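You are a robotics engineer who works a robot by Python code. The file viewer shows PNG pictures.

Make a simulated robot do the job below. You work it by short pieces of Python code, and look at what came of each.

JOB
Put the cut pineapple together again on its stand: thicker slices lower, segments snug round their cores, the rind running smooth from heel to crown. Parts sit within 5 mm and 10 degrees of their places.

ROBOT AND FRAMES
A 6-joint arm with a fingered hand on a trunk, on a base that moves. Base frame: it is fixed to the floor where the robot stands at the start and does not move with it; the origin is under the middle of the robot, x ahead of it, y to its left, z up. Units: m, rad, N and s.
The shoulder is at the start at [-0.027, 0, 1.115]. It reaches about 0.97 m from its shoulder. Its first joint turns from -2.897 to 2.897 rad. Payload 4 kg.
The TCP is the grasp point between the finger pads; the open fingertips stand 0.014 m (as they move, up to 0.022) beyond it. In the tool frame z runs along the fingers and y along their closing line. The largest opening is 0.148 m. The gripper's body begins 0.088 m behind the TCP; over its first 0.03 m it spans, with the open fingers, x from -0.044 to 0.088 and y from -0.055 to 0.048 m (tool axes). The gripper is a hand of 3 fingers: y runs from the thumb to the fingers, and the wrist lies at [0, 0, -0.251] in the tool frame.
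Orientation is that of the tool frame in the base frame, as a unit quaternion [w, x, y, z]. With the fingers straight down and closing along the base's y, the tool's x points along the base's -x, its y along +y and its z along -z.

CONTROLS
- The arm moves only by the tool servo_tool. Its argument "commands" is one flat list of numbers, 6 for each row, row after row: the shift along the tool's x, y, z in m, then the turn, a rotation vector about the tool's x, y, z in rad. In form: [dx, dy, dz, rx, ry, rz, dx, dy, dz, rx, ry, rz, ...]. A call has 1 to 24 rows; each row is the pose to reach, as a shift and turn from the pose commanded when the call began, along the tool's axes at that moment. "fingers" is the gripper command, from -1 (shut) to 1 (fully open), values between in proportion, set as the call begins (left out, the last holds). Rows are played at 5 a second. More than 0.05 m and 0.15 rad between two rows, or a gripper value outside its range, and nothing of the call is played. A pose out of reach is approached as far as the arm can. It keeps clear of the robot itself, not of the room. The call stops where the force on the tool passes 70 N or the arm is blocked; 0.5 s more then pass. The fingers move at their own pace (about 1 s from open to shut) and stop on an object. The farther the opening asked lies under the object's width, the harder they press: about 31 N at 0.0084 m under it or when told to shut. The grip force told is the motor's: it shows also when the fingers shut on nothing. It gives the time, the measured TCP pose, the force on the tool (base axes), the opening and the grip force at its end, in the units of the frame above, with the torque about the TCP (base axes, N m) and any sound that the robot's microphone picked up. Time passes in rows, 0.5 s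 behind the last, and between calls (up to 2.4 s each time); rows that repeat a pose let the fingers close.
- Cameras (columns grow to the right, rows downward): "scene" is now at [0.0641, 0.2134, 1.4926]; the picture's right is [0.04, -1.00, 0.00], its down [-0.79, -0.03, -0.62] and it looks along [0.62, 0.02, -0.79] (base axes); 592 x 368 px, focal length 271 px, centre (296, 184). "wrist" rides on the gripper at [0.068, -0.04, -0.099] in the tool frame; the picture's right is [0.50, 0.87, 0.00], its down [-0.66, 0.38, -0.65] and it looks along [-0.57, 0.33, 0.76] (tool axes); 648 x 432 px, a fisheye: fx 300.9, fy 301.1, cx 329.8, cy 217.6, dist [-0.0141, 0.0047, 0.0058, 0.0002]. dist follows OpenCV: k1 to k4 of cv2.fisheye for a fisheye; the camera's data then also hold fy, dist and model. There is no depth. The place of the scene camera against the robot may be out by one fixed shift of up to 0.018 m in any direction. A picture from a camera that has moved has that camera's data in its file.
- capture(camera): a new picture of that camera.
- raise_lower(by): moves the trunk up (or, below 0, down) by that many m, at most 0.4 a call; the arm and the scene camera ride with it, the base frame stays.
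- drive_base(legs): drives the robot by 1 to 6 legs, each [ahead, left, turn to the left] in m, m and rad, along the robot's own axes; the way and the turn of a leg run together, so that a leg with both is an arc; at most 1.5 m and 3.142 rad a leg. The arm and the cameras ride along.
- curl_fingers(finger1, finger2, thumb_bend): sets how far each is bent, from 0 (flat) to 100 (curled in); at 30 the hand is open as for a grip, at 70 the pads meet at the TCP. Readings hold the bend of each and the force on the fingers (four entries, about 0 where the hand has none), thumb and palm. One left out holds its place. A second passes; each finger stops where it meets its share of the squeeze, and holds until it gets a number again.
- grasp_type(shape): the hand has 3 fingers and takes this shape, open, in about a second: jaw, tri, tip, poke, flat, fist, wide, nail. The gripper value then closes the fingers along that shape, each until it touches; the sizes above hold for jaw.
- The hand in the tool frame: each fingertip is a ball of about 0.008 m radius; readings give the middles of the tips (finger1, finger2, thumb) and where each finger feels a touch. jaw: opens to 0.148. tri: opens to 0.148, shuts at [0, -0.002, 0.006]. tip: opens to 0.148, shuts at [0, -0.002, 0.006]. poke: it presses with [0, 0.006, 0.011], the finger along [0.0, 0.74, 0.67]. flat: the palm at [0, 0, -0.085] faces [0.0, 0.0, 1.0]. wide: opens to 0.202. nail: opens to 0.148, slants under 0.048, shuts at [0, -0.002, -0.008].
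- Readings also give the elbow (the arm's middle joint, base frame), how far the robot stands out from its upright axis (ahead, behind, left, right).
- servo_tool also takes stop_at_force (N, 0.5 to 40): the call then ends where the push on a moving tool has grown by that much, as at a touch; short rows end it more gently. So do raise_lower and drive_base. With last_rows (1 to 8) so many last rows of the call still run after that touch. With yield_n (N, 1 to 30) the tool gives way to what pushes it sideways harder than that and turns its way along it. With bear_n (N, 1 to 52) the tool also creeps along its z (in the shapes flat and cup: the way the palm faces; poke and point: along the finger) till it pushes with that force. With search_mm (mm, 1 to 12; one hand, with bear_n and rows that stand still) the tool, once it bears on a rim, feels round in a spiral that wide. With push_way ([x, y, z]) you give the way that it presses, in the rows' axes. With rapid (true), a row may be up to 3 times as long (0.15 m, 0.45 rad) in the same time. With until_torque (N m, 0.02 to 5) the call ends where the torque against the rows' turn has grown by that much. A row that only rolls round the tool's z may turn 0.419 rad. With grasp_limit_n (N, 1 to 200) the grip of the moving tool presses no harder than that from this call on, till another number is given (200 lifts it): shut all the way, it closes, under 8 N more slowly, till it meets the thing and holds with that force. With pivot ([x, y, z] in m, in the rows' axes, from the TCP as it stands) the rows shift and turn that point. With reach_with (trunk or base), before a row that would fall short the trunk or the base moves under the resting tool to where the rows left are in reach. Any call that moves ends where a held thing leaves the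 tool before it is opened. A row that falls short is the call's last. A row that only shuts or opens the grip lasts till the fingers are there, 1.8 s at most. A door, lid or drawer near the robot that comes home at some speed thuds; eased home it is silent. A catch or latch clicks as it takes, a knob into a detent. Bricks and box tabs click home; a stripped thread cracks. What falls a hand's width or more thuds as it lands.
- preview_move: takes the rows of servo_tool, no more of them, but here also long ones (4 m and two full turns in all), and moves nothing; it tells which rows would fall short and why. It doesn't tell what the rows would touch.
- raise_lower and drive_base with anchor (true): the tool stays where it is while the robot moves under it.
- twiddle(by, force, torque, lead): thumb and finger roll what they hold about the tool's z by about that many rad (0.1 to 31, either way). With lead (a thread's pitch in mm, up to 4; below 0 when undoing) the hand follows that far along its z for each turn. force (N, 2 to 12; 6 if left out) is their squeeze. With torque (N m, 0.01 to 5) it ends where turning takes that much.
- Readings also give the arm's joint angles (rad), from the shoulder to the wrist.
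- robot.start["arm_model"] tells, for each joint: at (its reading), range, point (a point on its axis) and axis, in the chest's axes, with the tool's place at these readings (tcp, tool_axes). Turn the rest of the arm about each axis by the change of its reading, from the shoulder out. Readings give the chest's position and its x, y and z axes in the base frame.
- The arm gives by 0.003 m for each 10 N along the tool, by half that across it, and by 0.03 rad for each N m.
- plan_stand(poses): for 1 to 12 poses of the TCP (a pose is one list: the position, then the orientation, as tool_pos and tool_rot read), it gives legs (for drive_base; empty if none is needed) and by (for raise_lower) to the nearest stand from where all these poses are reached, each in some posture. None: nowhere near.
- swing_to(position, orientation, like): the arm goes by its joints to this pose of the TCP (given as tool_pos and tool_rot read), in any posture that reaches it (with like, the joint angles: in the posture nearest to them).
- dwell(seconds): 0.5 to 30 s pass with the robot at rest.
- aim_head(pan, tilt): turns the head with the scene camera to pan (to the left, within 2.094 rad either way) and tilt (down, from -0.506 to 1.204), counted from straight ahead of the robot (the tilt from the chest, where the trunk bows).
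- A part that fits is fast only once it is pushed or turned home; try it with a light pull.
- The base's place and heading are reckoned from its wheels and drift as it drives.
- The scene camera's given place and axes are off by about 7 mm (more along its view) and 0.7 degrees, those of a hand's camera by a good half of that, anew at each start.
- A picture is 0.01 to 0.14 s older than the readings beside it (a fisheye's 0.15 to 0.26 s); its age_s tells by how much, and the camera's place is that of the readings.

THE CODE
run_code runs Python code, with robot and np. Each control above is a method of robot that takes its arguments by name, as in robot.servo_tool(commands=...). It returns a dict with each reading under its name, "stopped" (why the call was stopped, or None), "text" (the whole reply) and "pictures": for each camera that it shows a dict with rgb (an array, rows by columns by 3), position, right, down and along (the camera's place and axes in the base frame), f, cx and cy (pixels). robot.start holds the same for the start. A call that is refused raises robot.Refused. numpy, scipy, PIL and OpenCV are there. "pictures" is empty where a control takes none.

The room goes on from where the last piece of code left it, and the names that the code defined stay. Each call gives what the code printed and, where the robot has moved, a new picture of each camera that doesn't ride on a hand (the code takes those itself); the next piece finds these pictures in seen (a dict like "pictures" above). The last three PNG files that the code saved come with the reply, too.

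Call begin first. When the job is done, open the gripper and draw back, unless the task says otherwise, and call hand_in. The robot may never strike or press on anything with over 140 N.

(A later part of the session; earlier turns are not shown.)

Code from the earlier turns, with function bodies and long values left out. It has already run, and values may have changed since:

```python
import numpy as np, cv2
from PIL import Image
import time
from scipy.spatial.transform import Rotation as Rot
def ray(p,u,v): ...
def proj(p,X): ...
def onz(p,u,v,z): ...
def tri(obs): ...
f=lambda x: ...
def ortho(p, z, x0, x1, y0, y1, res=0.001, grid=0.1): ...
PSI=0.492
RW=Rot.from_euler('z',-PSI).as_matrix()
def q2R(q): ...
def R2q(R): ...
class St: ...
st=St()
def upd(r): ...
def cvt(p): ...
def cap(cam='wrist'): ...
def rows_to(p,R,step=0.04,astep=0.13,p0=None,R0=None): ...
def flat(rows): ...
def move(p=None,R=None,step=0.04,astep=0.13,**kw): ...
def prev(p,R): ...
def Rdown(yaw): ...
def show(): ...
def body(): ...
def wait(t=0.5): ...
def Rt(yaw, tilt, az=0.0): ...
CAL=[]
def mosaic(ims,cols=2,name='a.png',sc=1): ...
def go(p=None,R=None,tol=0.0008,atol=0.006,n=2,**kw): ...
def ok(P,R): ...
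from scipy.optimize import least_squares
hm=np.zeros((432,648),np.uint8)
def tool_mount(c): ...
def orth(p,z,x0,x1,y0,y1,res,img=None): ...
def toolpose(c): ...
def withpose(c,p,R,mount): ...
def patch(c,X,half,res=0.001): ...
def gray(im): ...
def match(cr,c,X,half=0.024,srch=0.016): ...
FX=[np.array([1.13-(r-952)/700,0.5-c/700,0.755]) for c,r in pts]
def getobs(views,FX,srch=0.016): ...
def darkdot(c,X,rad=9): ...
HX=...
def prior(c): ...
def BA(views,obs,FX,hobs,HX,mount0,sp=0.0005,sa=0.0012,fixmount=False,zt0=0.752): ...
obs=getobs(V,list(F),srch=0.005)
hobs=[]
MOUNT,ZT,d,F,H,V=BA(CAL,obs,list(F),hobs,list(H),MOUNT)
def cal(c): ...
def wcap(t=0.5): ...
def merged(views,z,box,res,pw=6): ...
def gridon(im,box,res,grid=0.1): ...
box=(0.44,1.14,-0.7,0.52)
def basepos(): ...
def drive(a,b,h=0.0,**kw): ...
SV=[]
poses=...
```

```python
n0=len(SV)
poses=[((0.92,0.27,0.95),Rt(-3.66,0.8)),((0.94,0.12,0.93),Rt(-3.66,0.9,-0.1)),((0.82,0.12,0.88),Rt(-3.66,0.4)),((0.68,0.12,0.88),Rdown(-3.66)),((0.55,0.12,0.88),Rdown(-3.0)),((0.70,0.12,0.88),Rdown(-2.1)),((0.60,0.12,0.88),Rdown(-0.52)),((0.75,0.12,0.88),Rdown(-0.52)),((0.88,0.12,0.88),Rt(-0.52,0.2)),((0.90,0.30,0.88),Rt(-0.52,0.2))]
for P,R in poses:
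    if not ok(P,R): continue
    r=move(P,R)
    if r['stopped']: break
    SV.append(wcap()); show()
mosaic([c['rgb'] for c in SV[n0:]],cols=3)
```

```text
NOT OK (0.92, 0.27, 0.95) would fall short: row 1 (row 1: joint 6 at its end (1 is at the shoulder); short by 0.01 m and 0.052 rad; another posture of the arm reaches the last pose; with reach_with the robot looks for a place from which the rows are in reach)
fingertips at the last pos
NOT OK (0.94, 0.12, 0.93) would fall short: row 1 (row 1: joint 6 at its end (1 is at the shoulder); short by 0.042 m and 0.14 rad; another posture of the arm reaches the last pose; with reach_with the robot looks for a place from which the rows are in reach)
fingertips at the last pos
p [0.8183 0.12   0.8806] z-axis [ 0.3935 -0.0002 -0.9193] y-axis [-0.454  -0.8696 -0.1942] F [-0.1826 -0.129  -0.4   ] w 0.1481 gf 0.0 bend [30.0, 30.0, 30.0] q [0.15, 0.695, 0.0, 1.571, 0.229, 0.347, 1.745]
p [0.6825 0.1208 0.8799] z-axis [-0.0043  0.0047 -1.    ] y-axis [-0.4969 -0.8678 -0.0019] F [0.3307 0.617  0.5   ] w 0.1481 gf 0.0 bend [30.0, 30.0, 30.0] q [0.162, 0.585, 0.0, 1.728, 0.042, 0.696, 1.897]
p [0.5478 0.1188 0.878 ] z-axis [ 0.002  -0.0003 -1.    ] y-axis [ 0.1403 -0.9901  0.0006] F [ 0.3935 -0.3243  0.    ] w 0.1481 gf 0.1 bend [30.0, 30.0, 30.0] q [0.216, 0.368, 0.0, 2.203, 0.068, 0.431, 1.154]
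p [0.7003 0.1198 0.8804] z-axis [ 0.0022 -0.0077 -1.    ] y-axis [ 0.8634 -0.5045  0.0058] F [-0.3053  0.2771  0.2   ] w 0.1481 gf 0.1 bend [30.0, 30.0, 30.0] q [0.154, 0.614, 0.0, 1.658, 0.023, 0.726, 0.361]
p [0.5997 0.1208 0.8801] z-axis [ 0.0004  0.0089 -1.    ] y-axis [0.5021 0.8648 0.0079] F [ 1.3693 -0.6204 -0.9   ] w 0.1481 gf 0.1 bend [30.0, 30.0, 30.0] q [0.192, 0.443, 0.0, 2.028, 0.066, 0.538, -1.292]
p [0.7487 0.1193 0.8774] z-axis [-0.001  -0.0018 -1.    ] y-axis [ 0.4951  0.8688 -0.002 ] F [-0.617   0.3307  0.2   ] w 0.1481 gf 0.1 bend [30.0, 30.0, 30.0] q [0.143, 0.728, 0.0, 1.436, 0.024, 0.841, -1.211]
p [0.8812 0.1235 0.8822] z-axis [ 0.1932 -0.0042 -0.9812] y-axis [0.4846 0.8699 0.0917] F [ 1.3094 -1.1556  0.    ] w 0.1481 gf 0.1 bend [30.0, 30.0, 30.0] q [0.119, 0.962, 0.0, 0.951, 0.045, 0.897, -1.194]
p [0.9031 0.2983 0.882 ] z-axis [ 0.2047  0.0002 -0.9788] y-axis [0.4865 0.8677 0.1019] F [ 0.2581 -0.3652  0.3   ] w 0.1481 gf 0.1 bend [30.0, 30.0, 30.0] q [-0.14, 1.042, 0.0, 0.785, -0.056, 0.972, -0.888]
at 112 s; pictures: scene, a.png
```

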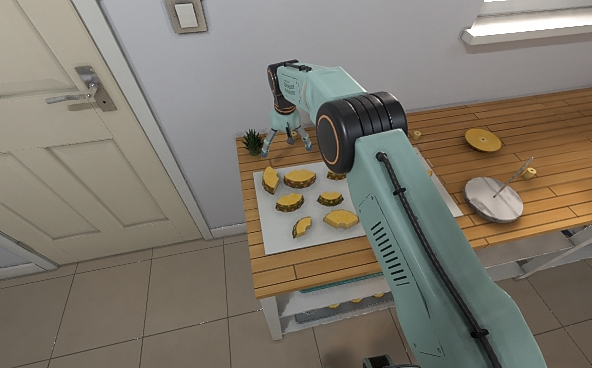

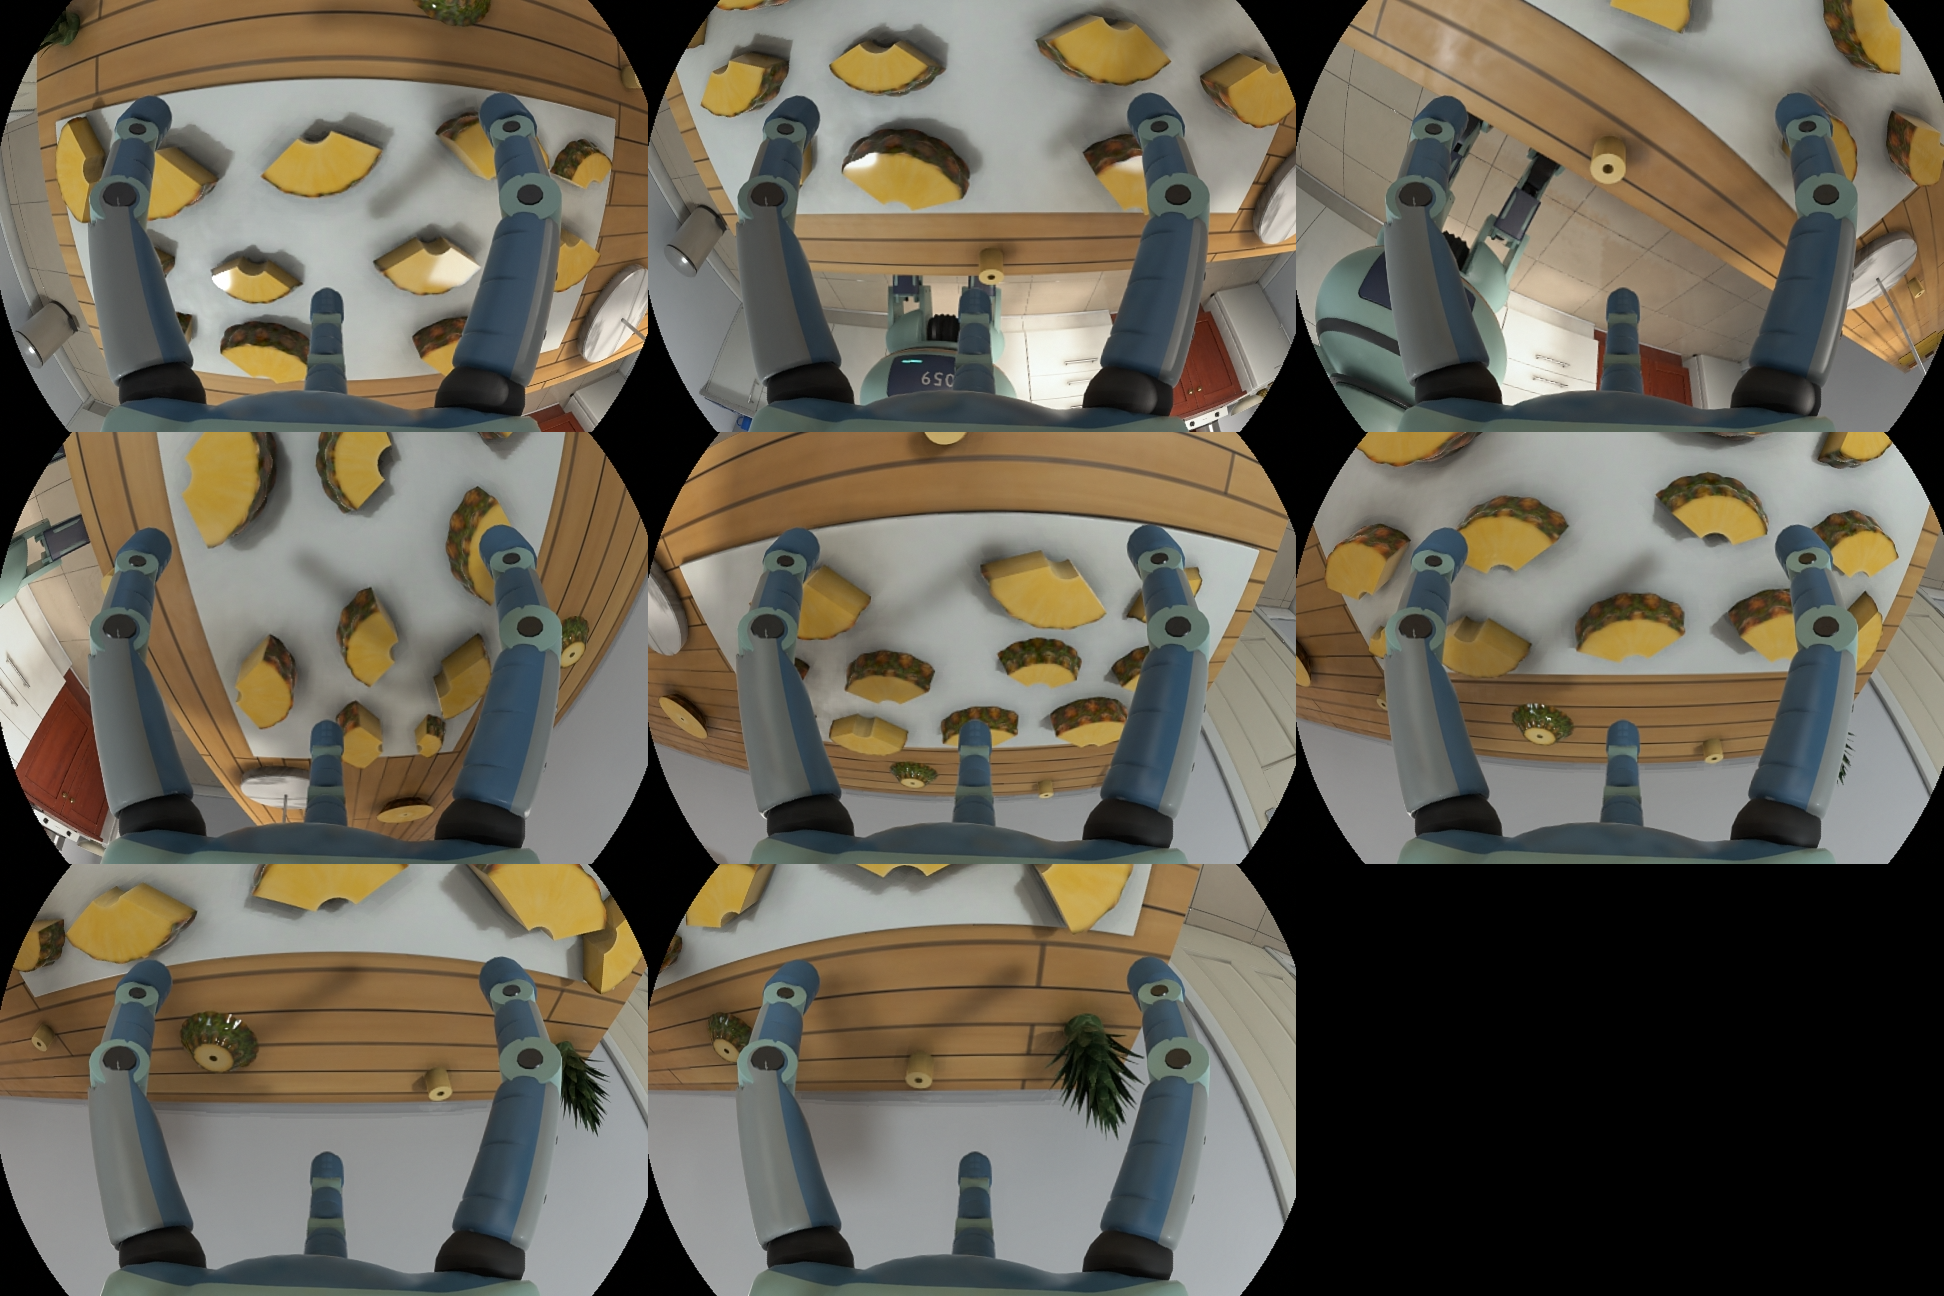

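```python
move((0.8,0.28,0.98),Rdown(-0.52)); move((0.58,0.25,1.1),Rdown(-0.52))
drive(0.19,-0.08)
SV2=[]
move((0.6,-0.05,0.95))
poses=[((0.60,-0.06,0.88),Rdown(-0.52)),((0.74,-0.06,0.88),Rdown(-0.52)),((0.85,-0.08,0.88),Rdown(-0.52)),((0.91,-0.02,0.88),Rt(-0.52,0.25)),((0.90,-0.2,0.87),Rt(-0.52,0.25)),((0.82,-0.10,0.88),Rdown(-2.1)),((0.68,-0.07,0.88),Rdown(-2.1)),((0.68,-0.06,0.88),Rdown(-3.66)),((0.84,-0.08,0.88),Rt(-3.66,0.4))]
for P,R in poses:
    if not ok(P,R): continue
    r=move(P,R)
    if r['stopped']: break
    SV2.append(wcap()); show()
mosaic([c['rgb'] for c in SV2],cols=3)
```

```text
base [ 0.1874 -0.0817] -0.008 chest [ 0.1341 -0.0785  1.1212] pitch 0.14 out [0.485, 0.283, 0.348, 0.26] travel [-0.268, 0.049]
p [ 0.5999 -0.0592  0.8794] z-axis [ 0.0017 -0.001  -1.    ] y-axis [0.4986 0.8668 0.    ] F [-0.6078 -0.9223  0.8   ] w 0.1481 gf 0.1 bend [30.0, 30.0, 30.0] q [-0.058, 0.428, 0.0, 2.058, -0.019, 0.515, -0.983]
p [ 0.7392 -0.0597  0.8786] z-axis [ 0.0017 -0.001  -1.    ] y-axis [0.4986 0.8668 0.    ] F [ 0.428  -0.6832 -0.5   ] w 0.1481 gf 0.0 bend [30.0, 30.0, 30.0] q [-0.044, 0.689, 0.0, 1.504, -0.01, 0.805, -1.005]
p [ 0.8515 -0.0792  0.8798] z-axis [ 0.0017 -0.001  -1.    ] y-axis [0.4986 0.8668 0.    ] F [-0.129   0.1826  0.9   ] w 0.1481 gf 0.1 bend [30.0, 30.0, 30.0] q [-0.009, 1.009, 0.0, 0.84, -0.003, 1.152, -1.047]
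p [ 0.9101 -0.0202  0.8822] z-axis [ 0.2454  0.0054 -0.9694] y-axis [0.4762 0.8704 0.1254] F [-0.5761  0.1953  0.4   ] w 0.1481 gf 0.0 bend [30.0, 30.0, 30.0] q [-0.093, 1.011, 0.0, 0.855, -0.037, 0.89, -0.953]
p [ 0.9003 -0.2004  0.8691] z-axis [ 0.2454  0.0044 -0.9694] y-axis [0.4831 0.8664 0.1263] F [-0.4534 -0.2108 -0.7   ] w 0.1481 gf 0.1 bend [30.0, 30.0, 30.0] q [0.171, 1.025, 0.0, 0.866, 0.091, 0.871, -1.272]
p [ 0.8173 -0.1004  0.8785] z-axis [ 0.0011 -0.0038 -1.    ] y-axis [ 0.8634 -0.5045  0.0029] F [-0.2644  0.1417  0.5   ] w 0.1481 gf 0.1 bend [30.0, 30.0, 30.0] q [0.023, 0.89, 0.0, 1.089, -0.002, 1.021, 0.499]
p [ 0.6811 -0.0704  0.8819] z-axis [ 0.0011 -0.0038 -1.    ] y-axis [ 0.8634 -0.5045  0.0029] F [-0.3307 -0.617   0.4   ] w 0.1481 gf 0.0 bend [30.0, 30.0, 30.0] q [-0.028, 0.565, 0.0, 1.758, -0.012, 0.679, 0.559]
p [ 0.6808 -0.0585  0.8787] z-axis [-0.0035  0.0019 -1.    ] y-axis [-0.4917 -0.8708  0.    ] F [-0.4816  0.3716 -0.2   ] w 0.1481 gf 0.0 bend [30.0, 30.0, 30.0] q [-0.047, 0.572, 0.0, 1.754, -0.007, 0.679, 2.131]
p [ 0.8396 -0.0806  0.8823] z-axis [ 0.3886 -0.0033 -0.9214] y-axis [-0.4621 -0.8658 -0.1918] F [-0.8658 -0.5571  0.4   ] w 0.1481 gf 0.1 bend [30.0, 30.0, 30.0] q [-0.005, 0.723, 0.0, 1.501, 0.0, 0.379, 2.091]
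at 139 s; pictures: scene, a.png
```

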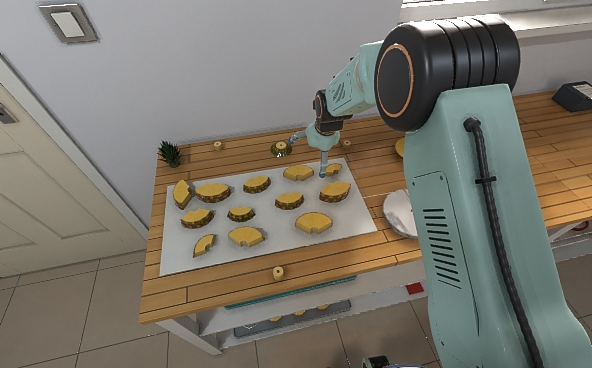

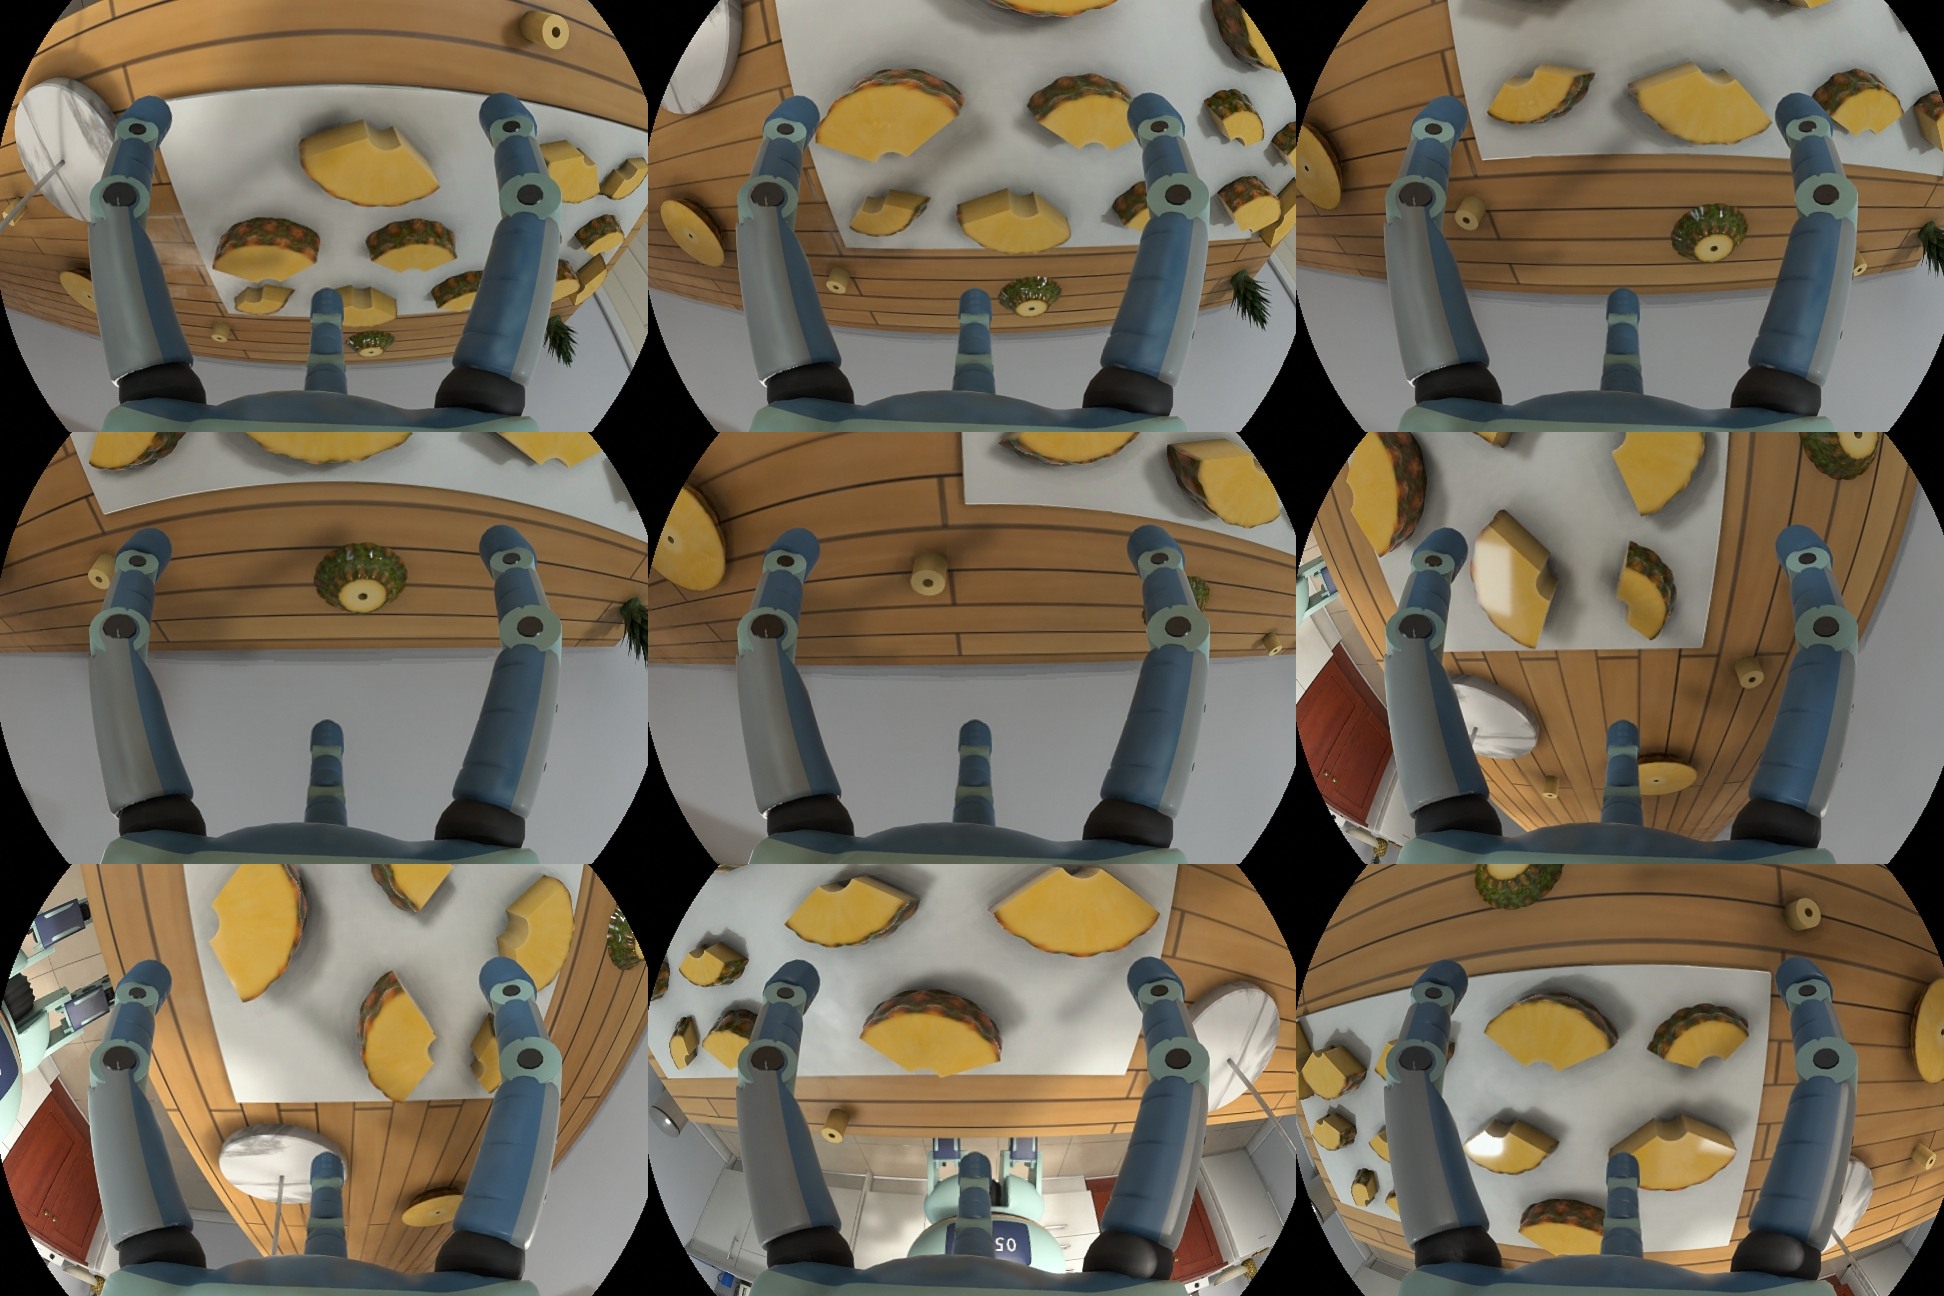

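```python
from scipy import ndimage as ndi
UP=3
def sdf(mask):
    return (ndi.distance_transform_edt(~mask)-ndi.distance_transform_edt(mask)+np.where(mask,0.5,-0.5))/UP
def prep(c):
    if 'sd_o' in c: return
    im=cv2.resize(c['rgb'],None,fx=UP,fy=UP,interpolation=cv2.INTER_CUBIC).astype(np.float32)
    R,G,B=im[...,0],im[...,1],im[...,2]
    Bl=cv2.GaussianBlur(B,(0,0),1.5); Rl=cv2.GaussianBlur(R,(0,0),1.5); Gl=cv2.GaussianBlur(G,(0,0),1.5)
    sat=(np.maximum(Rl,Gl)-Bl)/(np.maximum(Rl,Gl)+5)
    o=(sat>0.27)|(Gl<52)
    o=ndi.binary_opening(ndi.binary_closing(o,iterations=3),iterations=2)
    y=(sat>0.27)&(Gl>100)&(Gl/Rl>0.66)
    y=ndi.binary_opening(ndi.binary_closing(y,iterations=2),iterations=4)
    c['sd_o']=sdf(o).astype(np.float32); c['sd_y']=sdf(y).astype(np.float32)
def samp(D,uv): return ndi.map_coordinates(D,[(uv[:,1]+.5)*UP-.5,(uv[:,0]+.5)*UP-.5],order=1,mode='nearest')
ZB=ZT+0.003
def segedges(x,zb):
    cx,cy,ph,al,ri,Rb,Rt_,h=x[:8]
    E=[]
    e=lambda a:np.array([np.cos(a),np.sin(a),0.]); C=np.array([cx,cy,zb]); U=np.array([0,0,1.])
    sl=(Rb-Rt_)/h
    for t in np.linspace(-.46,.46,22):
        a=ph+al*t; n=e(a)+U*sl
        E.append((C+e(a)*Rt_+U*h,U,n,'to')); E.append((C+e(a)*Rb,-U,n,'bo'))
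    for sg in(-1,1):
        a=ph+sg*al/2; n=e(a+sg*np.pi/2)
        for t in np.linspace(.1,.9,9):
            E.append((C+e(a)*(ri+(Rt_-ri)*t)+U*h,U,n,'tr')); E.append((C+e(a)*(ri+(Rb-ri)*t),-U,n,'br'))
        for t in np.linspace(.2,.8,5):
            E.append((C+e(a)*(Rb+(Rt_-Rb)*t)+U*h*t,n,e(a)+U*sl,'v'))
    for t in np.linspace(-.3,.3,5):
        a=ph+al*t
        E.append((C+e(a)*ri+U*h,U,-e(a),'ti')); E.append((C+e(a)*ri,-U,-e(a),'bi'))
    return np.array([q[0] for q in E]),np.array([q[1] for q in E]),np.array([q[2] for q in E]),np.array([q[3] for q in E])
def visible(c,P):
    uv=proj(c,P); okk=(uv[:,0]>3)&(uv[:,0]<644)&(uv[:,1]>3)&(uv[:,1]<428)
    u=np.clip(uv[:,0],0,647).astype(int); v=np.clip(uv[:,1],0,431).astype(int)
    return okk&(c.get('hm',hm)[v,u]==0)
def fitseg(x0,views,zb=None,freez=True,maxd=0.30,verbose=True,fix=()):
    x=np.r_[x0[:8],ZB if zb is None else zb]; x00=x.copy()
    vs=[c for c in views if np.linalg.norm(c['position']-[x[0]+.035*np.cos(x[2]),x[1]+.035*np.sin(x[2]),x[8]])<maxd and visible(c,segedges(x,x[8])[0]).mean()>0.6]
    for c in vs: prep(c)
    off=np.zeros((len(vs),2))
    for it,(thr,fs) in enumerate([(25,4),(12,2),(6,1),(3.5,0.7)]):
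        P,n1,n2,ty=segedges(x,x[8]); sel=[]
        for i,c in enumerate(vs):
            d=c['position']-P; sil=((d*n1).sum(1)*(d*n2).sum(1)<0)&visible(c,P)
            uv=proj(c,P)+off[i]
            a=sil&(abs(samp(c['sd_o'],uv))<thr); b=(ty=='to')&((d*n2).sum(1)>0)&visible(c,P)&(abs(samp(c['sd_y'],uv))<thr)
            sel.append((a,b))
        def res(z):
            P=segedges(z,z[8])[0]; r=[]
            for i,c in enumerate(vs):
                uv=proj(c,P)+z[9+2*i:11+2*i]; a,b=sel[i]
                r+=[samp(c['sd_o'],uv[a]),samp(c['sd_y'],uv[b])-0.8]
            return np.r_[np.concatenate(r),z[9:]/0.6,(z[8]-x00[8])/(0.003 if freez else 1e-5),(z[4]-x00[4])/0.003,[(z[k]-x00[k])/(1e-5 if k!=3 else 1e-4) for k in fix]]
        so=least_squares(res,np.r_[x,off.ravel()],loss='soft_l1',f_scale=fs,x_scale=np.r_[[.001,.001,.02,.02,.001,.001,.001,.001,.001],np.ones(2*len(vs))],diff_step=None,max_nfev=25)
        x=so.x[:9]; off=so.x[9:].reshape(-1,2)
    if verbose: print('c %.4f %.4f ph %6.1f al %.1f ri %.1f Rb %.1f Rt %.1f h %.1f zb %.4f top %.4f nv %d med %.2f'%(x[0],x[1],np.degrees(x[2]),np.degrees(x[3]),*(x[4:8]*1000),x[8],x[8]+x[7],len(vs),np.median(abs(so.fun))))
    return x,vs
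def overlay(c,P,half=70,sc=4,center=None):
    uv=proj(c,P); m=uv.mean(0) if center is None else center
    A=np.array([[sc,0,-(m[0]-half)*sc],[0,sc,-(m[1]-half)*sc]])
    im=cv2.warpAffine(c['rgb'],A,(2*half*sc,2*half*sc),flags=cv2.INTER_CUBIC)
    for u,v in uv: cv2.circle(im,(int(round((u-m[0]+half)*sc)),int(round((v-m[1]+half)*sc))),1,(255,0,255),-1)
    return im
D=np.radians
init={1:(0.835,0.335,D(90),.072,.07,.032),2:(0.855,0.27,D(180),.07,.07,.032),3:(0.86,0.115,D(180),.062,.053,.025),4:(0.808,-0.025,D(-10),.07,.063,.028),5:(0.815,-0.15,D(20),.052,.04,.02),
6:(0.78,-0.12,D(190),.07,.07,.032),7:(0.768,0.025,D(180),.062,.053,.025),8:(0.605,-0.025,D(-15),.07,.063,.028),9:(0.75,0.175,D(170),.052,.04,.02),10:(0.76,0.31,D(185),.062,.053,.025),11:(0.61,0.18,D(-10),.07,.063,.028),12:(0.62,0.29,D(40),.052,.04,.02)}
SEG={}; ims=[]
t=time.time()
for k,v in init.items():
    print(k,end=' ')
    x,vs=fitseg([v[0],v[1],v[2],D(120),.013,*v[3:]],SV2 if k in(4,5,6,7,8) else SV); SEG[k]=x
    c=min(vs,key=lambda c:np.linalg.norm(c['position']-[x[0],x[1],.77]))
    ims.append(overlay(c,segedges(x,x[8])[0],90,2))
print(time.time()-t)
mosaic(ims,cols=4)
```

```text
1 code17:14: RuntimeWarning: divide by zero encountered in divide
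  y=(sat>0.27)&(Gl>100)&(Gl/Rl>0.66)
code17:14: RuntimeWarning: invalid value encountered in divide
  y=(sat>0.27)&(Gl>100)&(Gl/Rl>0.66)
c 0.8279 0.3279 ph   89.3 al 118.3 ri -6.3 Rb 62.4 Rt 58.2 h 28.7 zb 0.7697 top 0.7985 nv 3 med 0.59
2 c 0.8499 0.2620 ph  174.8 al 115.3 ri 14.1 Rb 65.9 Rt 64.3 h 34.1 zb 0.7664 top 0.8006 nv 6 med 0.52
3 c 0.8515 0.1303 ph  192.5 al 117.0 ri 13.0 Rb 58.6 Rt 51.5 h 25.4 zb 0.7669 top 0.7922 nv 3 med 0.51
4 c 0.8066 -0.0198 ph   -8.3 al 116.9 ri 13.8 Rb 63.2 Rt 58.2 h 29.7 zb 0.7682 top 0.7979 nv 5 med 0.45
5 c 0.8091 -0.1496 ph   16.5 al 115.9 ri 13.4 Rb 51.2 Rt 40.4 h 24.3 zb 0.7668 top 0.7910 nv 4 med 0.37
6 c 0.7720 -0.1185 ph  187.8 al 116.0 ri 11.7 Rb 65.5 Rt 63.7 h 34.8 zb 0.7662 top 0.8010 nv 5 med 0.52
7 c 0.7672 0.0275 ph  181.1 al 114.2 ri 13.4 Rb 58.0 Rt 51.7 h 28.7 zb 0.7652 top 0.7939 nv 3 med 0.58
8 c 0.6033 -0.0192 ph  -11.6 al 116.9 ri 13.9 Rb 64.6 Rt 63.1 h 36.0 zb 0.7662 top 0.8022 nv 4 med 0.34
9 c 0.7465 0.1811 ph  172.7 al 113.9 ri 11.1 Rb 51.3 Rt 41.6 h 23.3 zb 0.7662 top 0.7895 nv 9 med 0.59
10 c 0.7599 0.3190 ph  189.2 al 114.2 ri 12.9 Rb 57.7 Rt 52.7 h 29.4 zb 0.7631 top 0.7925 nv 8 med 0.65
11 c 0.6037 0.1719 ph  -23.8 al 14.1 ri 1.1 Rb -22.8 Rt 0.9 h 12.1 zb 0.7778 top 0.7899 nv 7 med 0.14
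12 c 0.5928 0.2479 ph   19.9 al 151.7 ri 48.3 Rb 46.4 Rt 47.2 h 4.4 zb 0.7794 top 0.7838 nv 3 med 0.93
113.06524467468262
at 139 s; pictures: a.png
```

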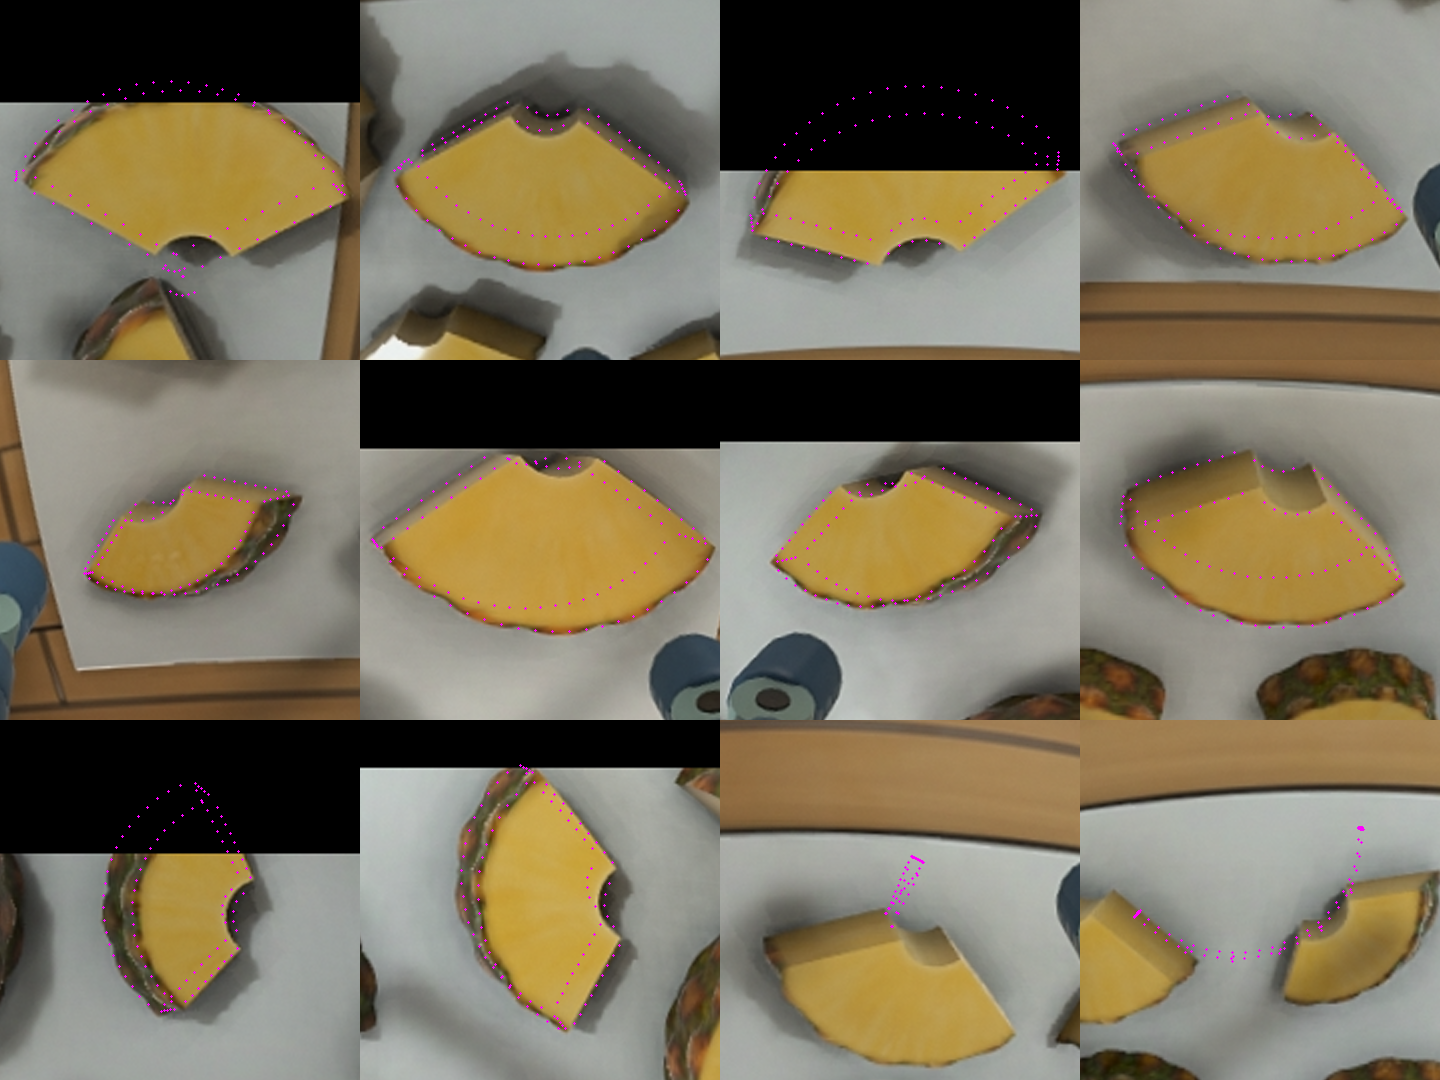

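```python
import warnings; warnings.filterwarnings('ignore')
_t22=np.linspace(-.46,.46,22); _t9=np.linspace(.1,.9,9); _t5=np.linspace(.2,.8,5); _ti=np.linspace(-.3,.3,5)
def segedges(x,zb):
    cx,cy,ph,al,ri,Rb,Rt_,h=x[:8]
    e=lambda a:np.stack([np.cos(a),np.sin(a),0*a],-1); C=np.array([cx,cy,zb]); U=np.array([0,0,1.]); sl=(Rb-Rt_)/h
    P=[];N1=[];N2=[];T=[]
    def add(p,n1,n2,t): P.append(p);N1.append(np.broadcast_to(n1,p.shape));N2.append(np.broadcast_to(n2,p.shape));T.extend([t]*len(p))
    ea=e(ph+al*_t22); add(C+ea*Rt_+U*h,U,ea+U*sl,'to'); add(C+ea*Rb,-U,ea+U*sl,'bo')
    for sg in(-1,1):
        a=np.float64(ph+sg*al/2); n=e(a+sg*np.pi/2); ea=e(a)
        add(C+ea*(ri+(Rt_-ri)*_t9)[:,None]+U*h,U,n,'tr'); add(C+ea*(ri+(Rb-ri)*_t9)[:,None],-U,n,'br')
        add(C+ea*(Rb+(Rt_-Rb)*_t5)[:,None]+U*h*_t5[:,None],n,ea+U*sl,'v')
    ea=e(ph+al*_ti); add(C+ea*ri+U*h,U,-ea,'ti'); add(C+ea*ri,-U,-ea,'bi')
    return np.concatenate(P),np.concatenate(N1),np.concatenate(N2),np.array(T)
CL={'A':(.0655,.0637,.0345),'B':(.0632,.058,.030),'C':(.058,.052,.027),'D':(.0512,.041,.0235)}
cls={2:'A',6:'A',8:'A',1:'B',4:'B',11:'B',3:'C',7:'C',10:'C',5:'D',9:'D',12:'D'}
c=SV[12+1] if False else None
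# starting values from picked notch centres
SEG[11][:3]=[0.607,0.186,D(-16)]; SEG[12][:3]=[0.617,0.285,D(42)]
ims=[]
for k in range(1,13):
    views=SV2 if k in(4,5,6,7,8) else SV
    x0=np.r_[SEG[k][:3],D(117),.0135,CL[cls[k]]]
    x,vs=fitseg(x0,views,zb=0.7665,freez=False,fix=(3,4,5,6,7),verbose=False,maxd=0.28)
    print(k,cls[k],end=' ')
    x,vs=fitseg(x,views,zb=0.7665,freez=False,fix=(4,),maxd=0.28); SEG[k]=x
    c=max(vs,key=lambda c:visible(c,segedges(x,x[8])[0]).mean()-np.linalg.norm(c['position']-[x[0],x[1],.77]))
    ims.append(overlay(c,segedges(x,x[8])[0],90,2))
mosaic(ims,cols=4)
def holefit(X,views,maxd=0.35,rad=8):
    for rd in (rad,3):
        o=[(c,*darkdot2(c,X,rd)) for c in views if np.linalg.norm(c['position']-X)<maxd and darkdot2(c,X,rd) is not None]
        if len(o)<2: return X,None
        X,e=tri(o)
    return X,e
def darkdot2(c,X,rad=9,r=0.004):
    u,v=proj(c,X)
    if not(rad+4<u<648-rad-4 and rad+4<v<432-rad-4) or c.get('hm',hm)[int(v),int(u)]: return None
    sg=max(1.0,0.6*r*300/np.linalg.norm(c['position']-X))
    g=c['rgb'].astype(np.float32)[...,:2].mean(-1); d=cv2.GaussianBlur(g,(0,0),2*sg)-cv2.GaussianBlur(g,(0,0),sg)
    u0,v0=int(round(u)),int(round(v)); w=d[v0-rad:v0+rad+1,u0-rad:u0+rad+1]
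    i,j=np.unravel_index(w.argmax(),w.shape)
    if i in(0,2*rad) or j in (0,2*rad): return None
    i+=v0-rad; j+=u0-rad
    if d[i,j]<5: return None
    di=0.5*(d[i-1,j]-d[i+1,j])/(d[i-1,j]-2*d[i,j]+d[i+1,j]); dj=0.5*(d[i,j-1]-d[i,j+1])/(d[i,j-1]-2*d[i,j]+d[i,j+1])
    return np.array([j+dj,i+di])
for k,vw in[(2,SV2),(3,SV2),(3,SV),(4,SV),(4,SV2),(5,SV)]: print(k,holefit(H[k],vw,0.4))
```

```text
1 B c 0.8299 0.3249 ph   89.3 al 112.0 ri 13.5 Rb 63.9 Rt 61.3 h 28.9 zb 0.7665 top 0.7954 nv 4 med 0.67
2 A c 0.8493 0.2622 ph  175.0 al 115.7 ri 13.5 Rb 65.0 Rt 63.9 h 35.2 zb 0.7665 top 0.8017 nv 6 med 0.54
3 C c 0.8521 0.1303 ph  192.4 al 112.1 ri 13.5 Rb 58.3 Rt 52.0 h 28.0 zb 0.7665 top 0.7945 nv 4 med 0.73
4 B c 0.8077 -0.0193 ph   -8.6 al 117.5 ri 13.5 Rb 63.0 Rt 57.5 h 31.8 zb 0.7665 top 0.7983 nv 3 med 0.44
5 D c 0.8085 -0.1498 ph   16.4 al 113.7 ri 13.5 Rb 51.5 Rt 40.9 h 25.4 zb 0.7665 top 0.7919 nv 3 med 0.53
6 A c 0.7724 -0.1178 ph  187.9 al 114.1 ri 13.5 Rb 65.7 Rt 64.1 h 35.6 zb 0.7665 top 0.8021 nv 5 med 0.60
7 C c 0.7679 0.0282 ph  181.1 al 113.9 ri 13.5 Rb 59.1 Rt 52.2 h 26.5 zb 0.7665 top 0.7930 nv 2 med 0.66
8 A c 0.6033 -0.0195 ph  -11.5 al 117.6 ri 13.5 Rb 64.6 Rt 62.9 h 35.5 zb 0.7665 top 0.8020 nv 3 med 0.31
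9 D c 0.7475 0.1815 ph  173.2 al 110.9 ri 13.5 Rb 52.4 Rt 42.4 h 24.0 zb 0.7665 top 0.7905 nv 5 med 0.64
10 C c 0.7604 0.3196 ph  188.8 al 113.3 ri 13.5 Rb 59.0 Rt 52.8 h 26.6 zb 0.7665 top 0.7931 nv 4 med 0.69
11 B c 0.6034 0.1848 ph  -15.2 al 117.7 ri 13.5 Rb 63.1 Rt 57.7 h 30.8 zb 0.7665 top 0.7973 nv 6 med 0.36
12 D c 0.6175 0.2762 ph   42.7 al 117.4 ri 13.5 Rb 50.5 Rt 40.6 h 22.9 zb 0.7665 top 0.7894 nv 3 med 0.36
2 (array([ 0.9477, -0.2339,  0.7833]), [array([0.1, 0.5]), array([-0.9, -0.8]), array([-0.8, -0.3]), array([ 0. , -0.5]), array([0.1, 0.3]), array([-1.6, -1.6])])
3 (array([0.9894, 0.0115, 0.7795]), [array([0.4, 0.2]), array([-0.5, -0.4]), array([-0.1,  0.1])])
3 (array([0.9854, 0.014 , 0.7823]), [array([-0.5, -0.5]), array([0.4, 0.2]), array([0.1, 0.6]), array([-0.7, -0.1]), array([-0.1, -1.1])])
4 (array([0.5123, 0.1036, 0.7908]), [array([-1.2,  0.3]), array([-0.7, -0.8]), array([-0.1,  0.4]), array([0.1, 0. ])])
4 (array([0.5148, 0.1009, 0.7917]), [array([-0.6, -0.2]), array([-0.4,  0.2])])
5 (array([1.0328, 0.2438, 0.7885]), [array([-0.5, -0.1]), array([0.5, 0.3]), array([-0.1,  0.4]), array([ 0.7, -1.1])])
at 139 s; pictures: a.png
```

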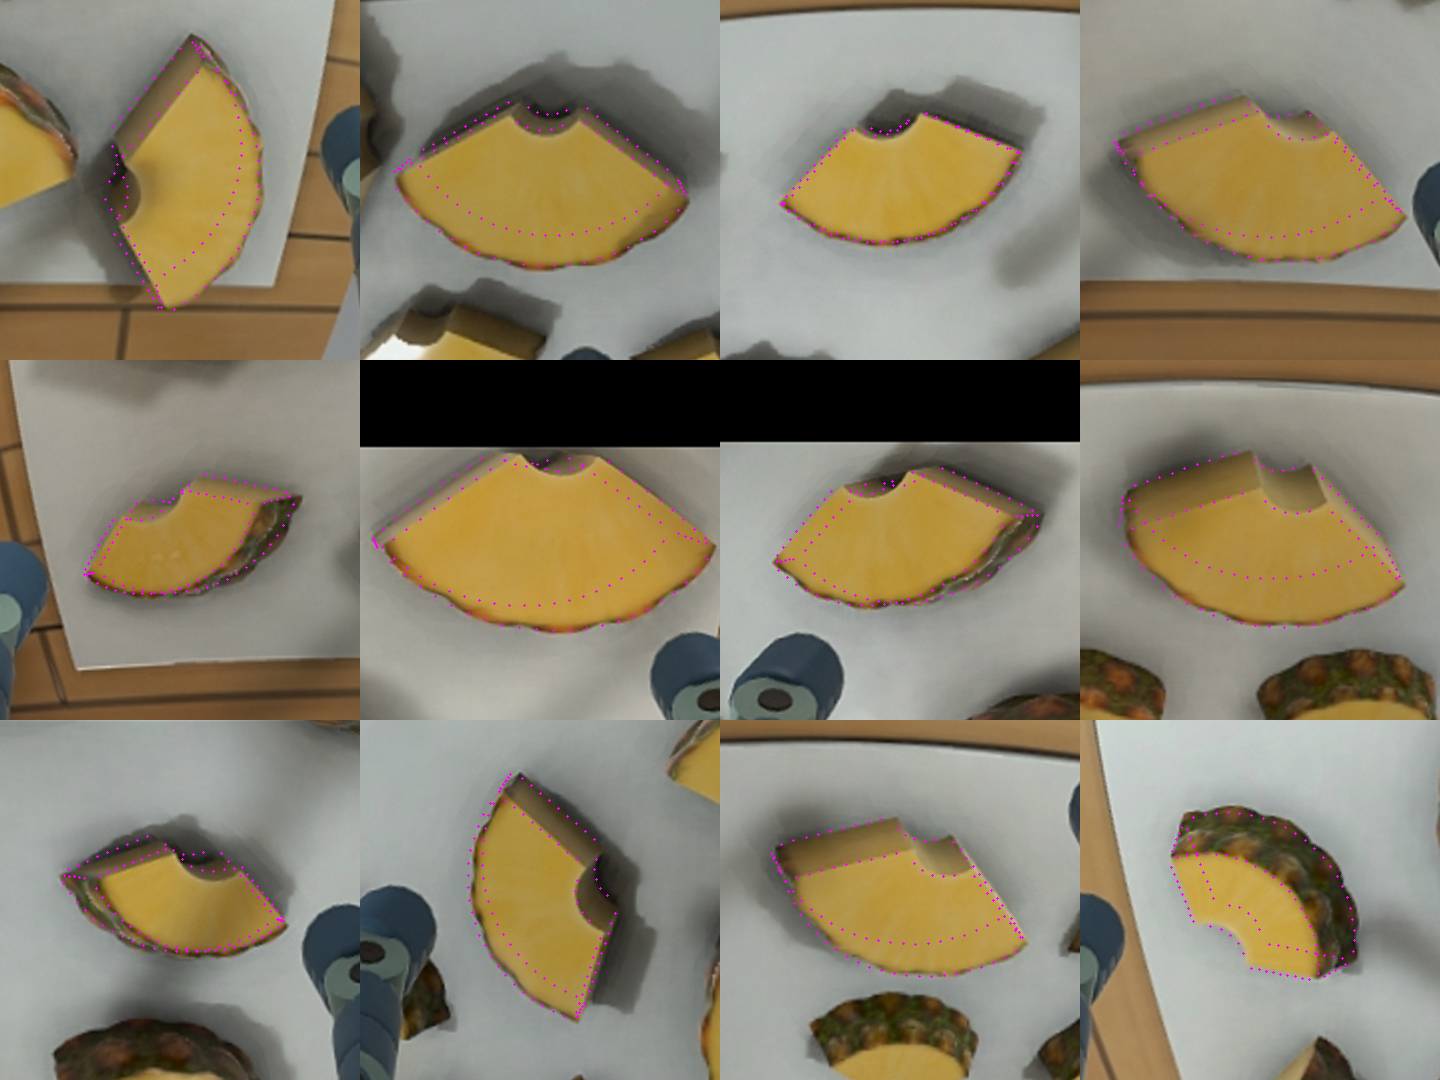

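```python
move((0.7,-0.02,1.0),Rdown(-2.1)); move((0.60,0.12,1.27),Rdown(-1.57)); show()
upd(robot.aim_head(pan=0.0,tilt=0.45))
KIN=[];hi=[]
for b in [0,10,20,30,35,40,45,50,55,60,65,68]:
    r=upd(robot.curl_fingers(finger1=b,finger2=b,thumb_bend=b)); 
    print(b,r['bend'],r['width'],r['fingertips'],r['shape']); KIN.append((b,np.array(r['fingertips'])))
    if b in(0,10,30,45,60,68):
        c=cap('scene'); hi.append(c)
ims=[overlay(c,np.array([st.p+[0,0,0.06]]),80,4) for c in hi]
mosaic(ims,cols=3)
```

```text
p [0.5985 0.1206 1.2686] z-axis [ 0.  0. -1.] y-axis [1.    0.001 0.   ] F [ 0.2961  0.9759 -0.7   ] w 0.1481 gf 0.1 bend [30.0, 30.0, 30.0] q [-0.499, 0.143, 0.0, 1.264, -0.068, 1.611, 0.485]
0 [3.0, 3.0, 1.0] 0.1772 [[0.0958, 0.0548, -0.0116], [-0.0971, 0.0547, -0.0114], [0.0003, -0.1122, -0.0138]] fingers
10 [9.0, 9.0, 11.0] 0.1662 [[0.0911, 0.051, -0.0076], [-0.0908, 0.052, -0.0068], [0.0007, -0.1036, -0.0069]] fingers
20 [19.0, 19.0, 11.0] 0.1474 [[0.0811, 0.0476, -0.0001], [-0.0823, 0.0465, 0.0004], [0.0, -0.0931, 0.0004]] fingers
30 [30.0, 30.0, 29.0] 0.1268 [[0.0713, 0.0411, 0.0057], [-0.0708, 0.0405, 0.0062], [-0.0002, -0.0819, 0.006]] fingers
35 [35.0, 35.0, 34.0] 0.1105 [[0.0639, 0.0365, 0.0063], [-0.0633, 0.0359, 0.0063], [0.0002, -0.0729, 0.0063]] fingers
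40 [40.0, 40.0, 40.0] 0.0947 [[0.0542, 0.0317, 0.0058], [-0.0547, 0.0319, 0.0063], [0.0004, -0.0625, 0.0059]] fingers
45 [45.0, 45.0, 44.0] 0.079 [[0.0465, 0.0271, 0.0066], [-0.0471, 0.0264, 0.0059], [0.0, -0.0547, 0.006]] fingers
50 [50.0, 50.0, 50.0] 0.0636 [[0.0389, 0.0223, 0.0064], [-0.0393, 0.0213, 0.0063], [-0.0001, -0.0455, 0.0062]] fingers
55 [55.0, 55.0, 56.0] 0.0472 [[0.0315, 0.0181, 0.0056], [-0.0313, 0.0177, 0.0064], [0.0001, -0.0358, 0.0058]] fingers
60 [60.0, 60.0, 60.0] 0.0312 [[0.0235, 0.0124, 0.0057], [-0.0233, 0.0129, 0.0062], [-0.0003, -0.0272, 0.0062]] fingers
65 [65.0, 65.0, 65.0] 0.016 [[0.0148, 0.0085, 0.0055], [-0.0152, 0.0078, 0.006], [0.0005, -0.0182, 0.0067]] fingers
68 [68.0, 68.0, 68.0] 0.0057 [[0.0109, 0.0059, 0.0062], [-0.0106, 0.0056, 0.0062], [0.0004, -0.0115, 0.0061]] fingers
at 157 s; pictures: scene, a.png
```

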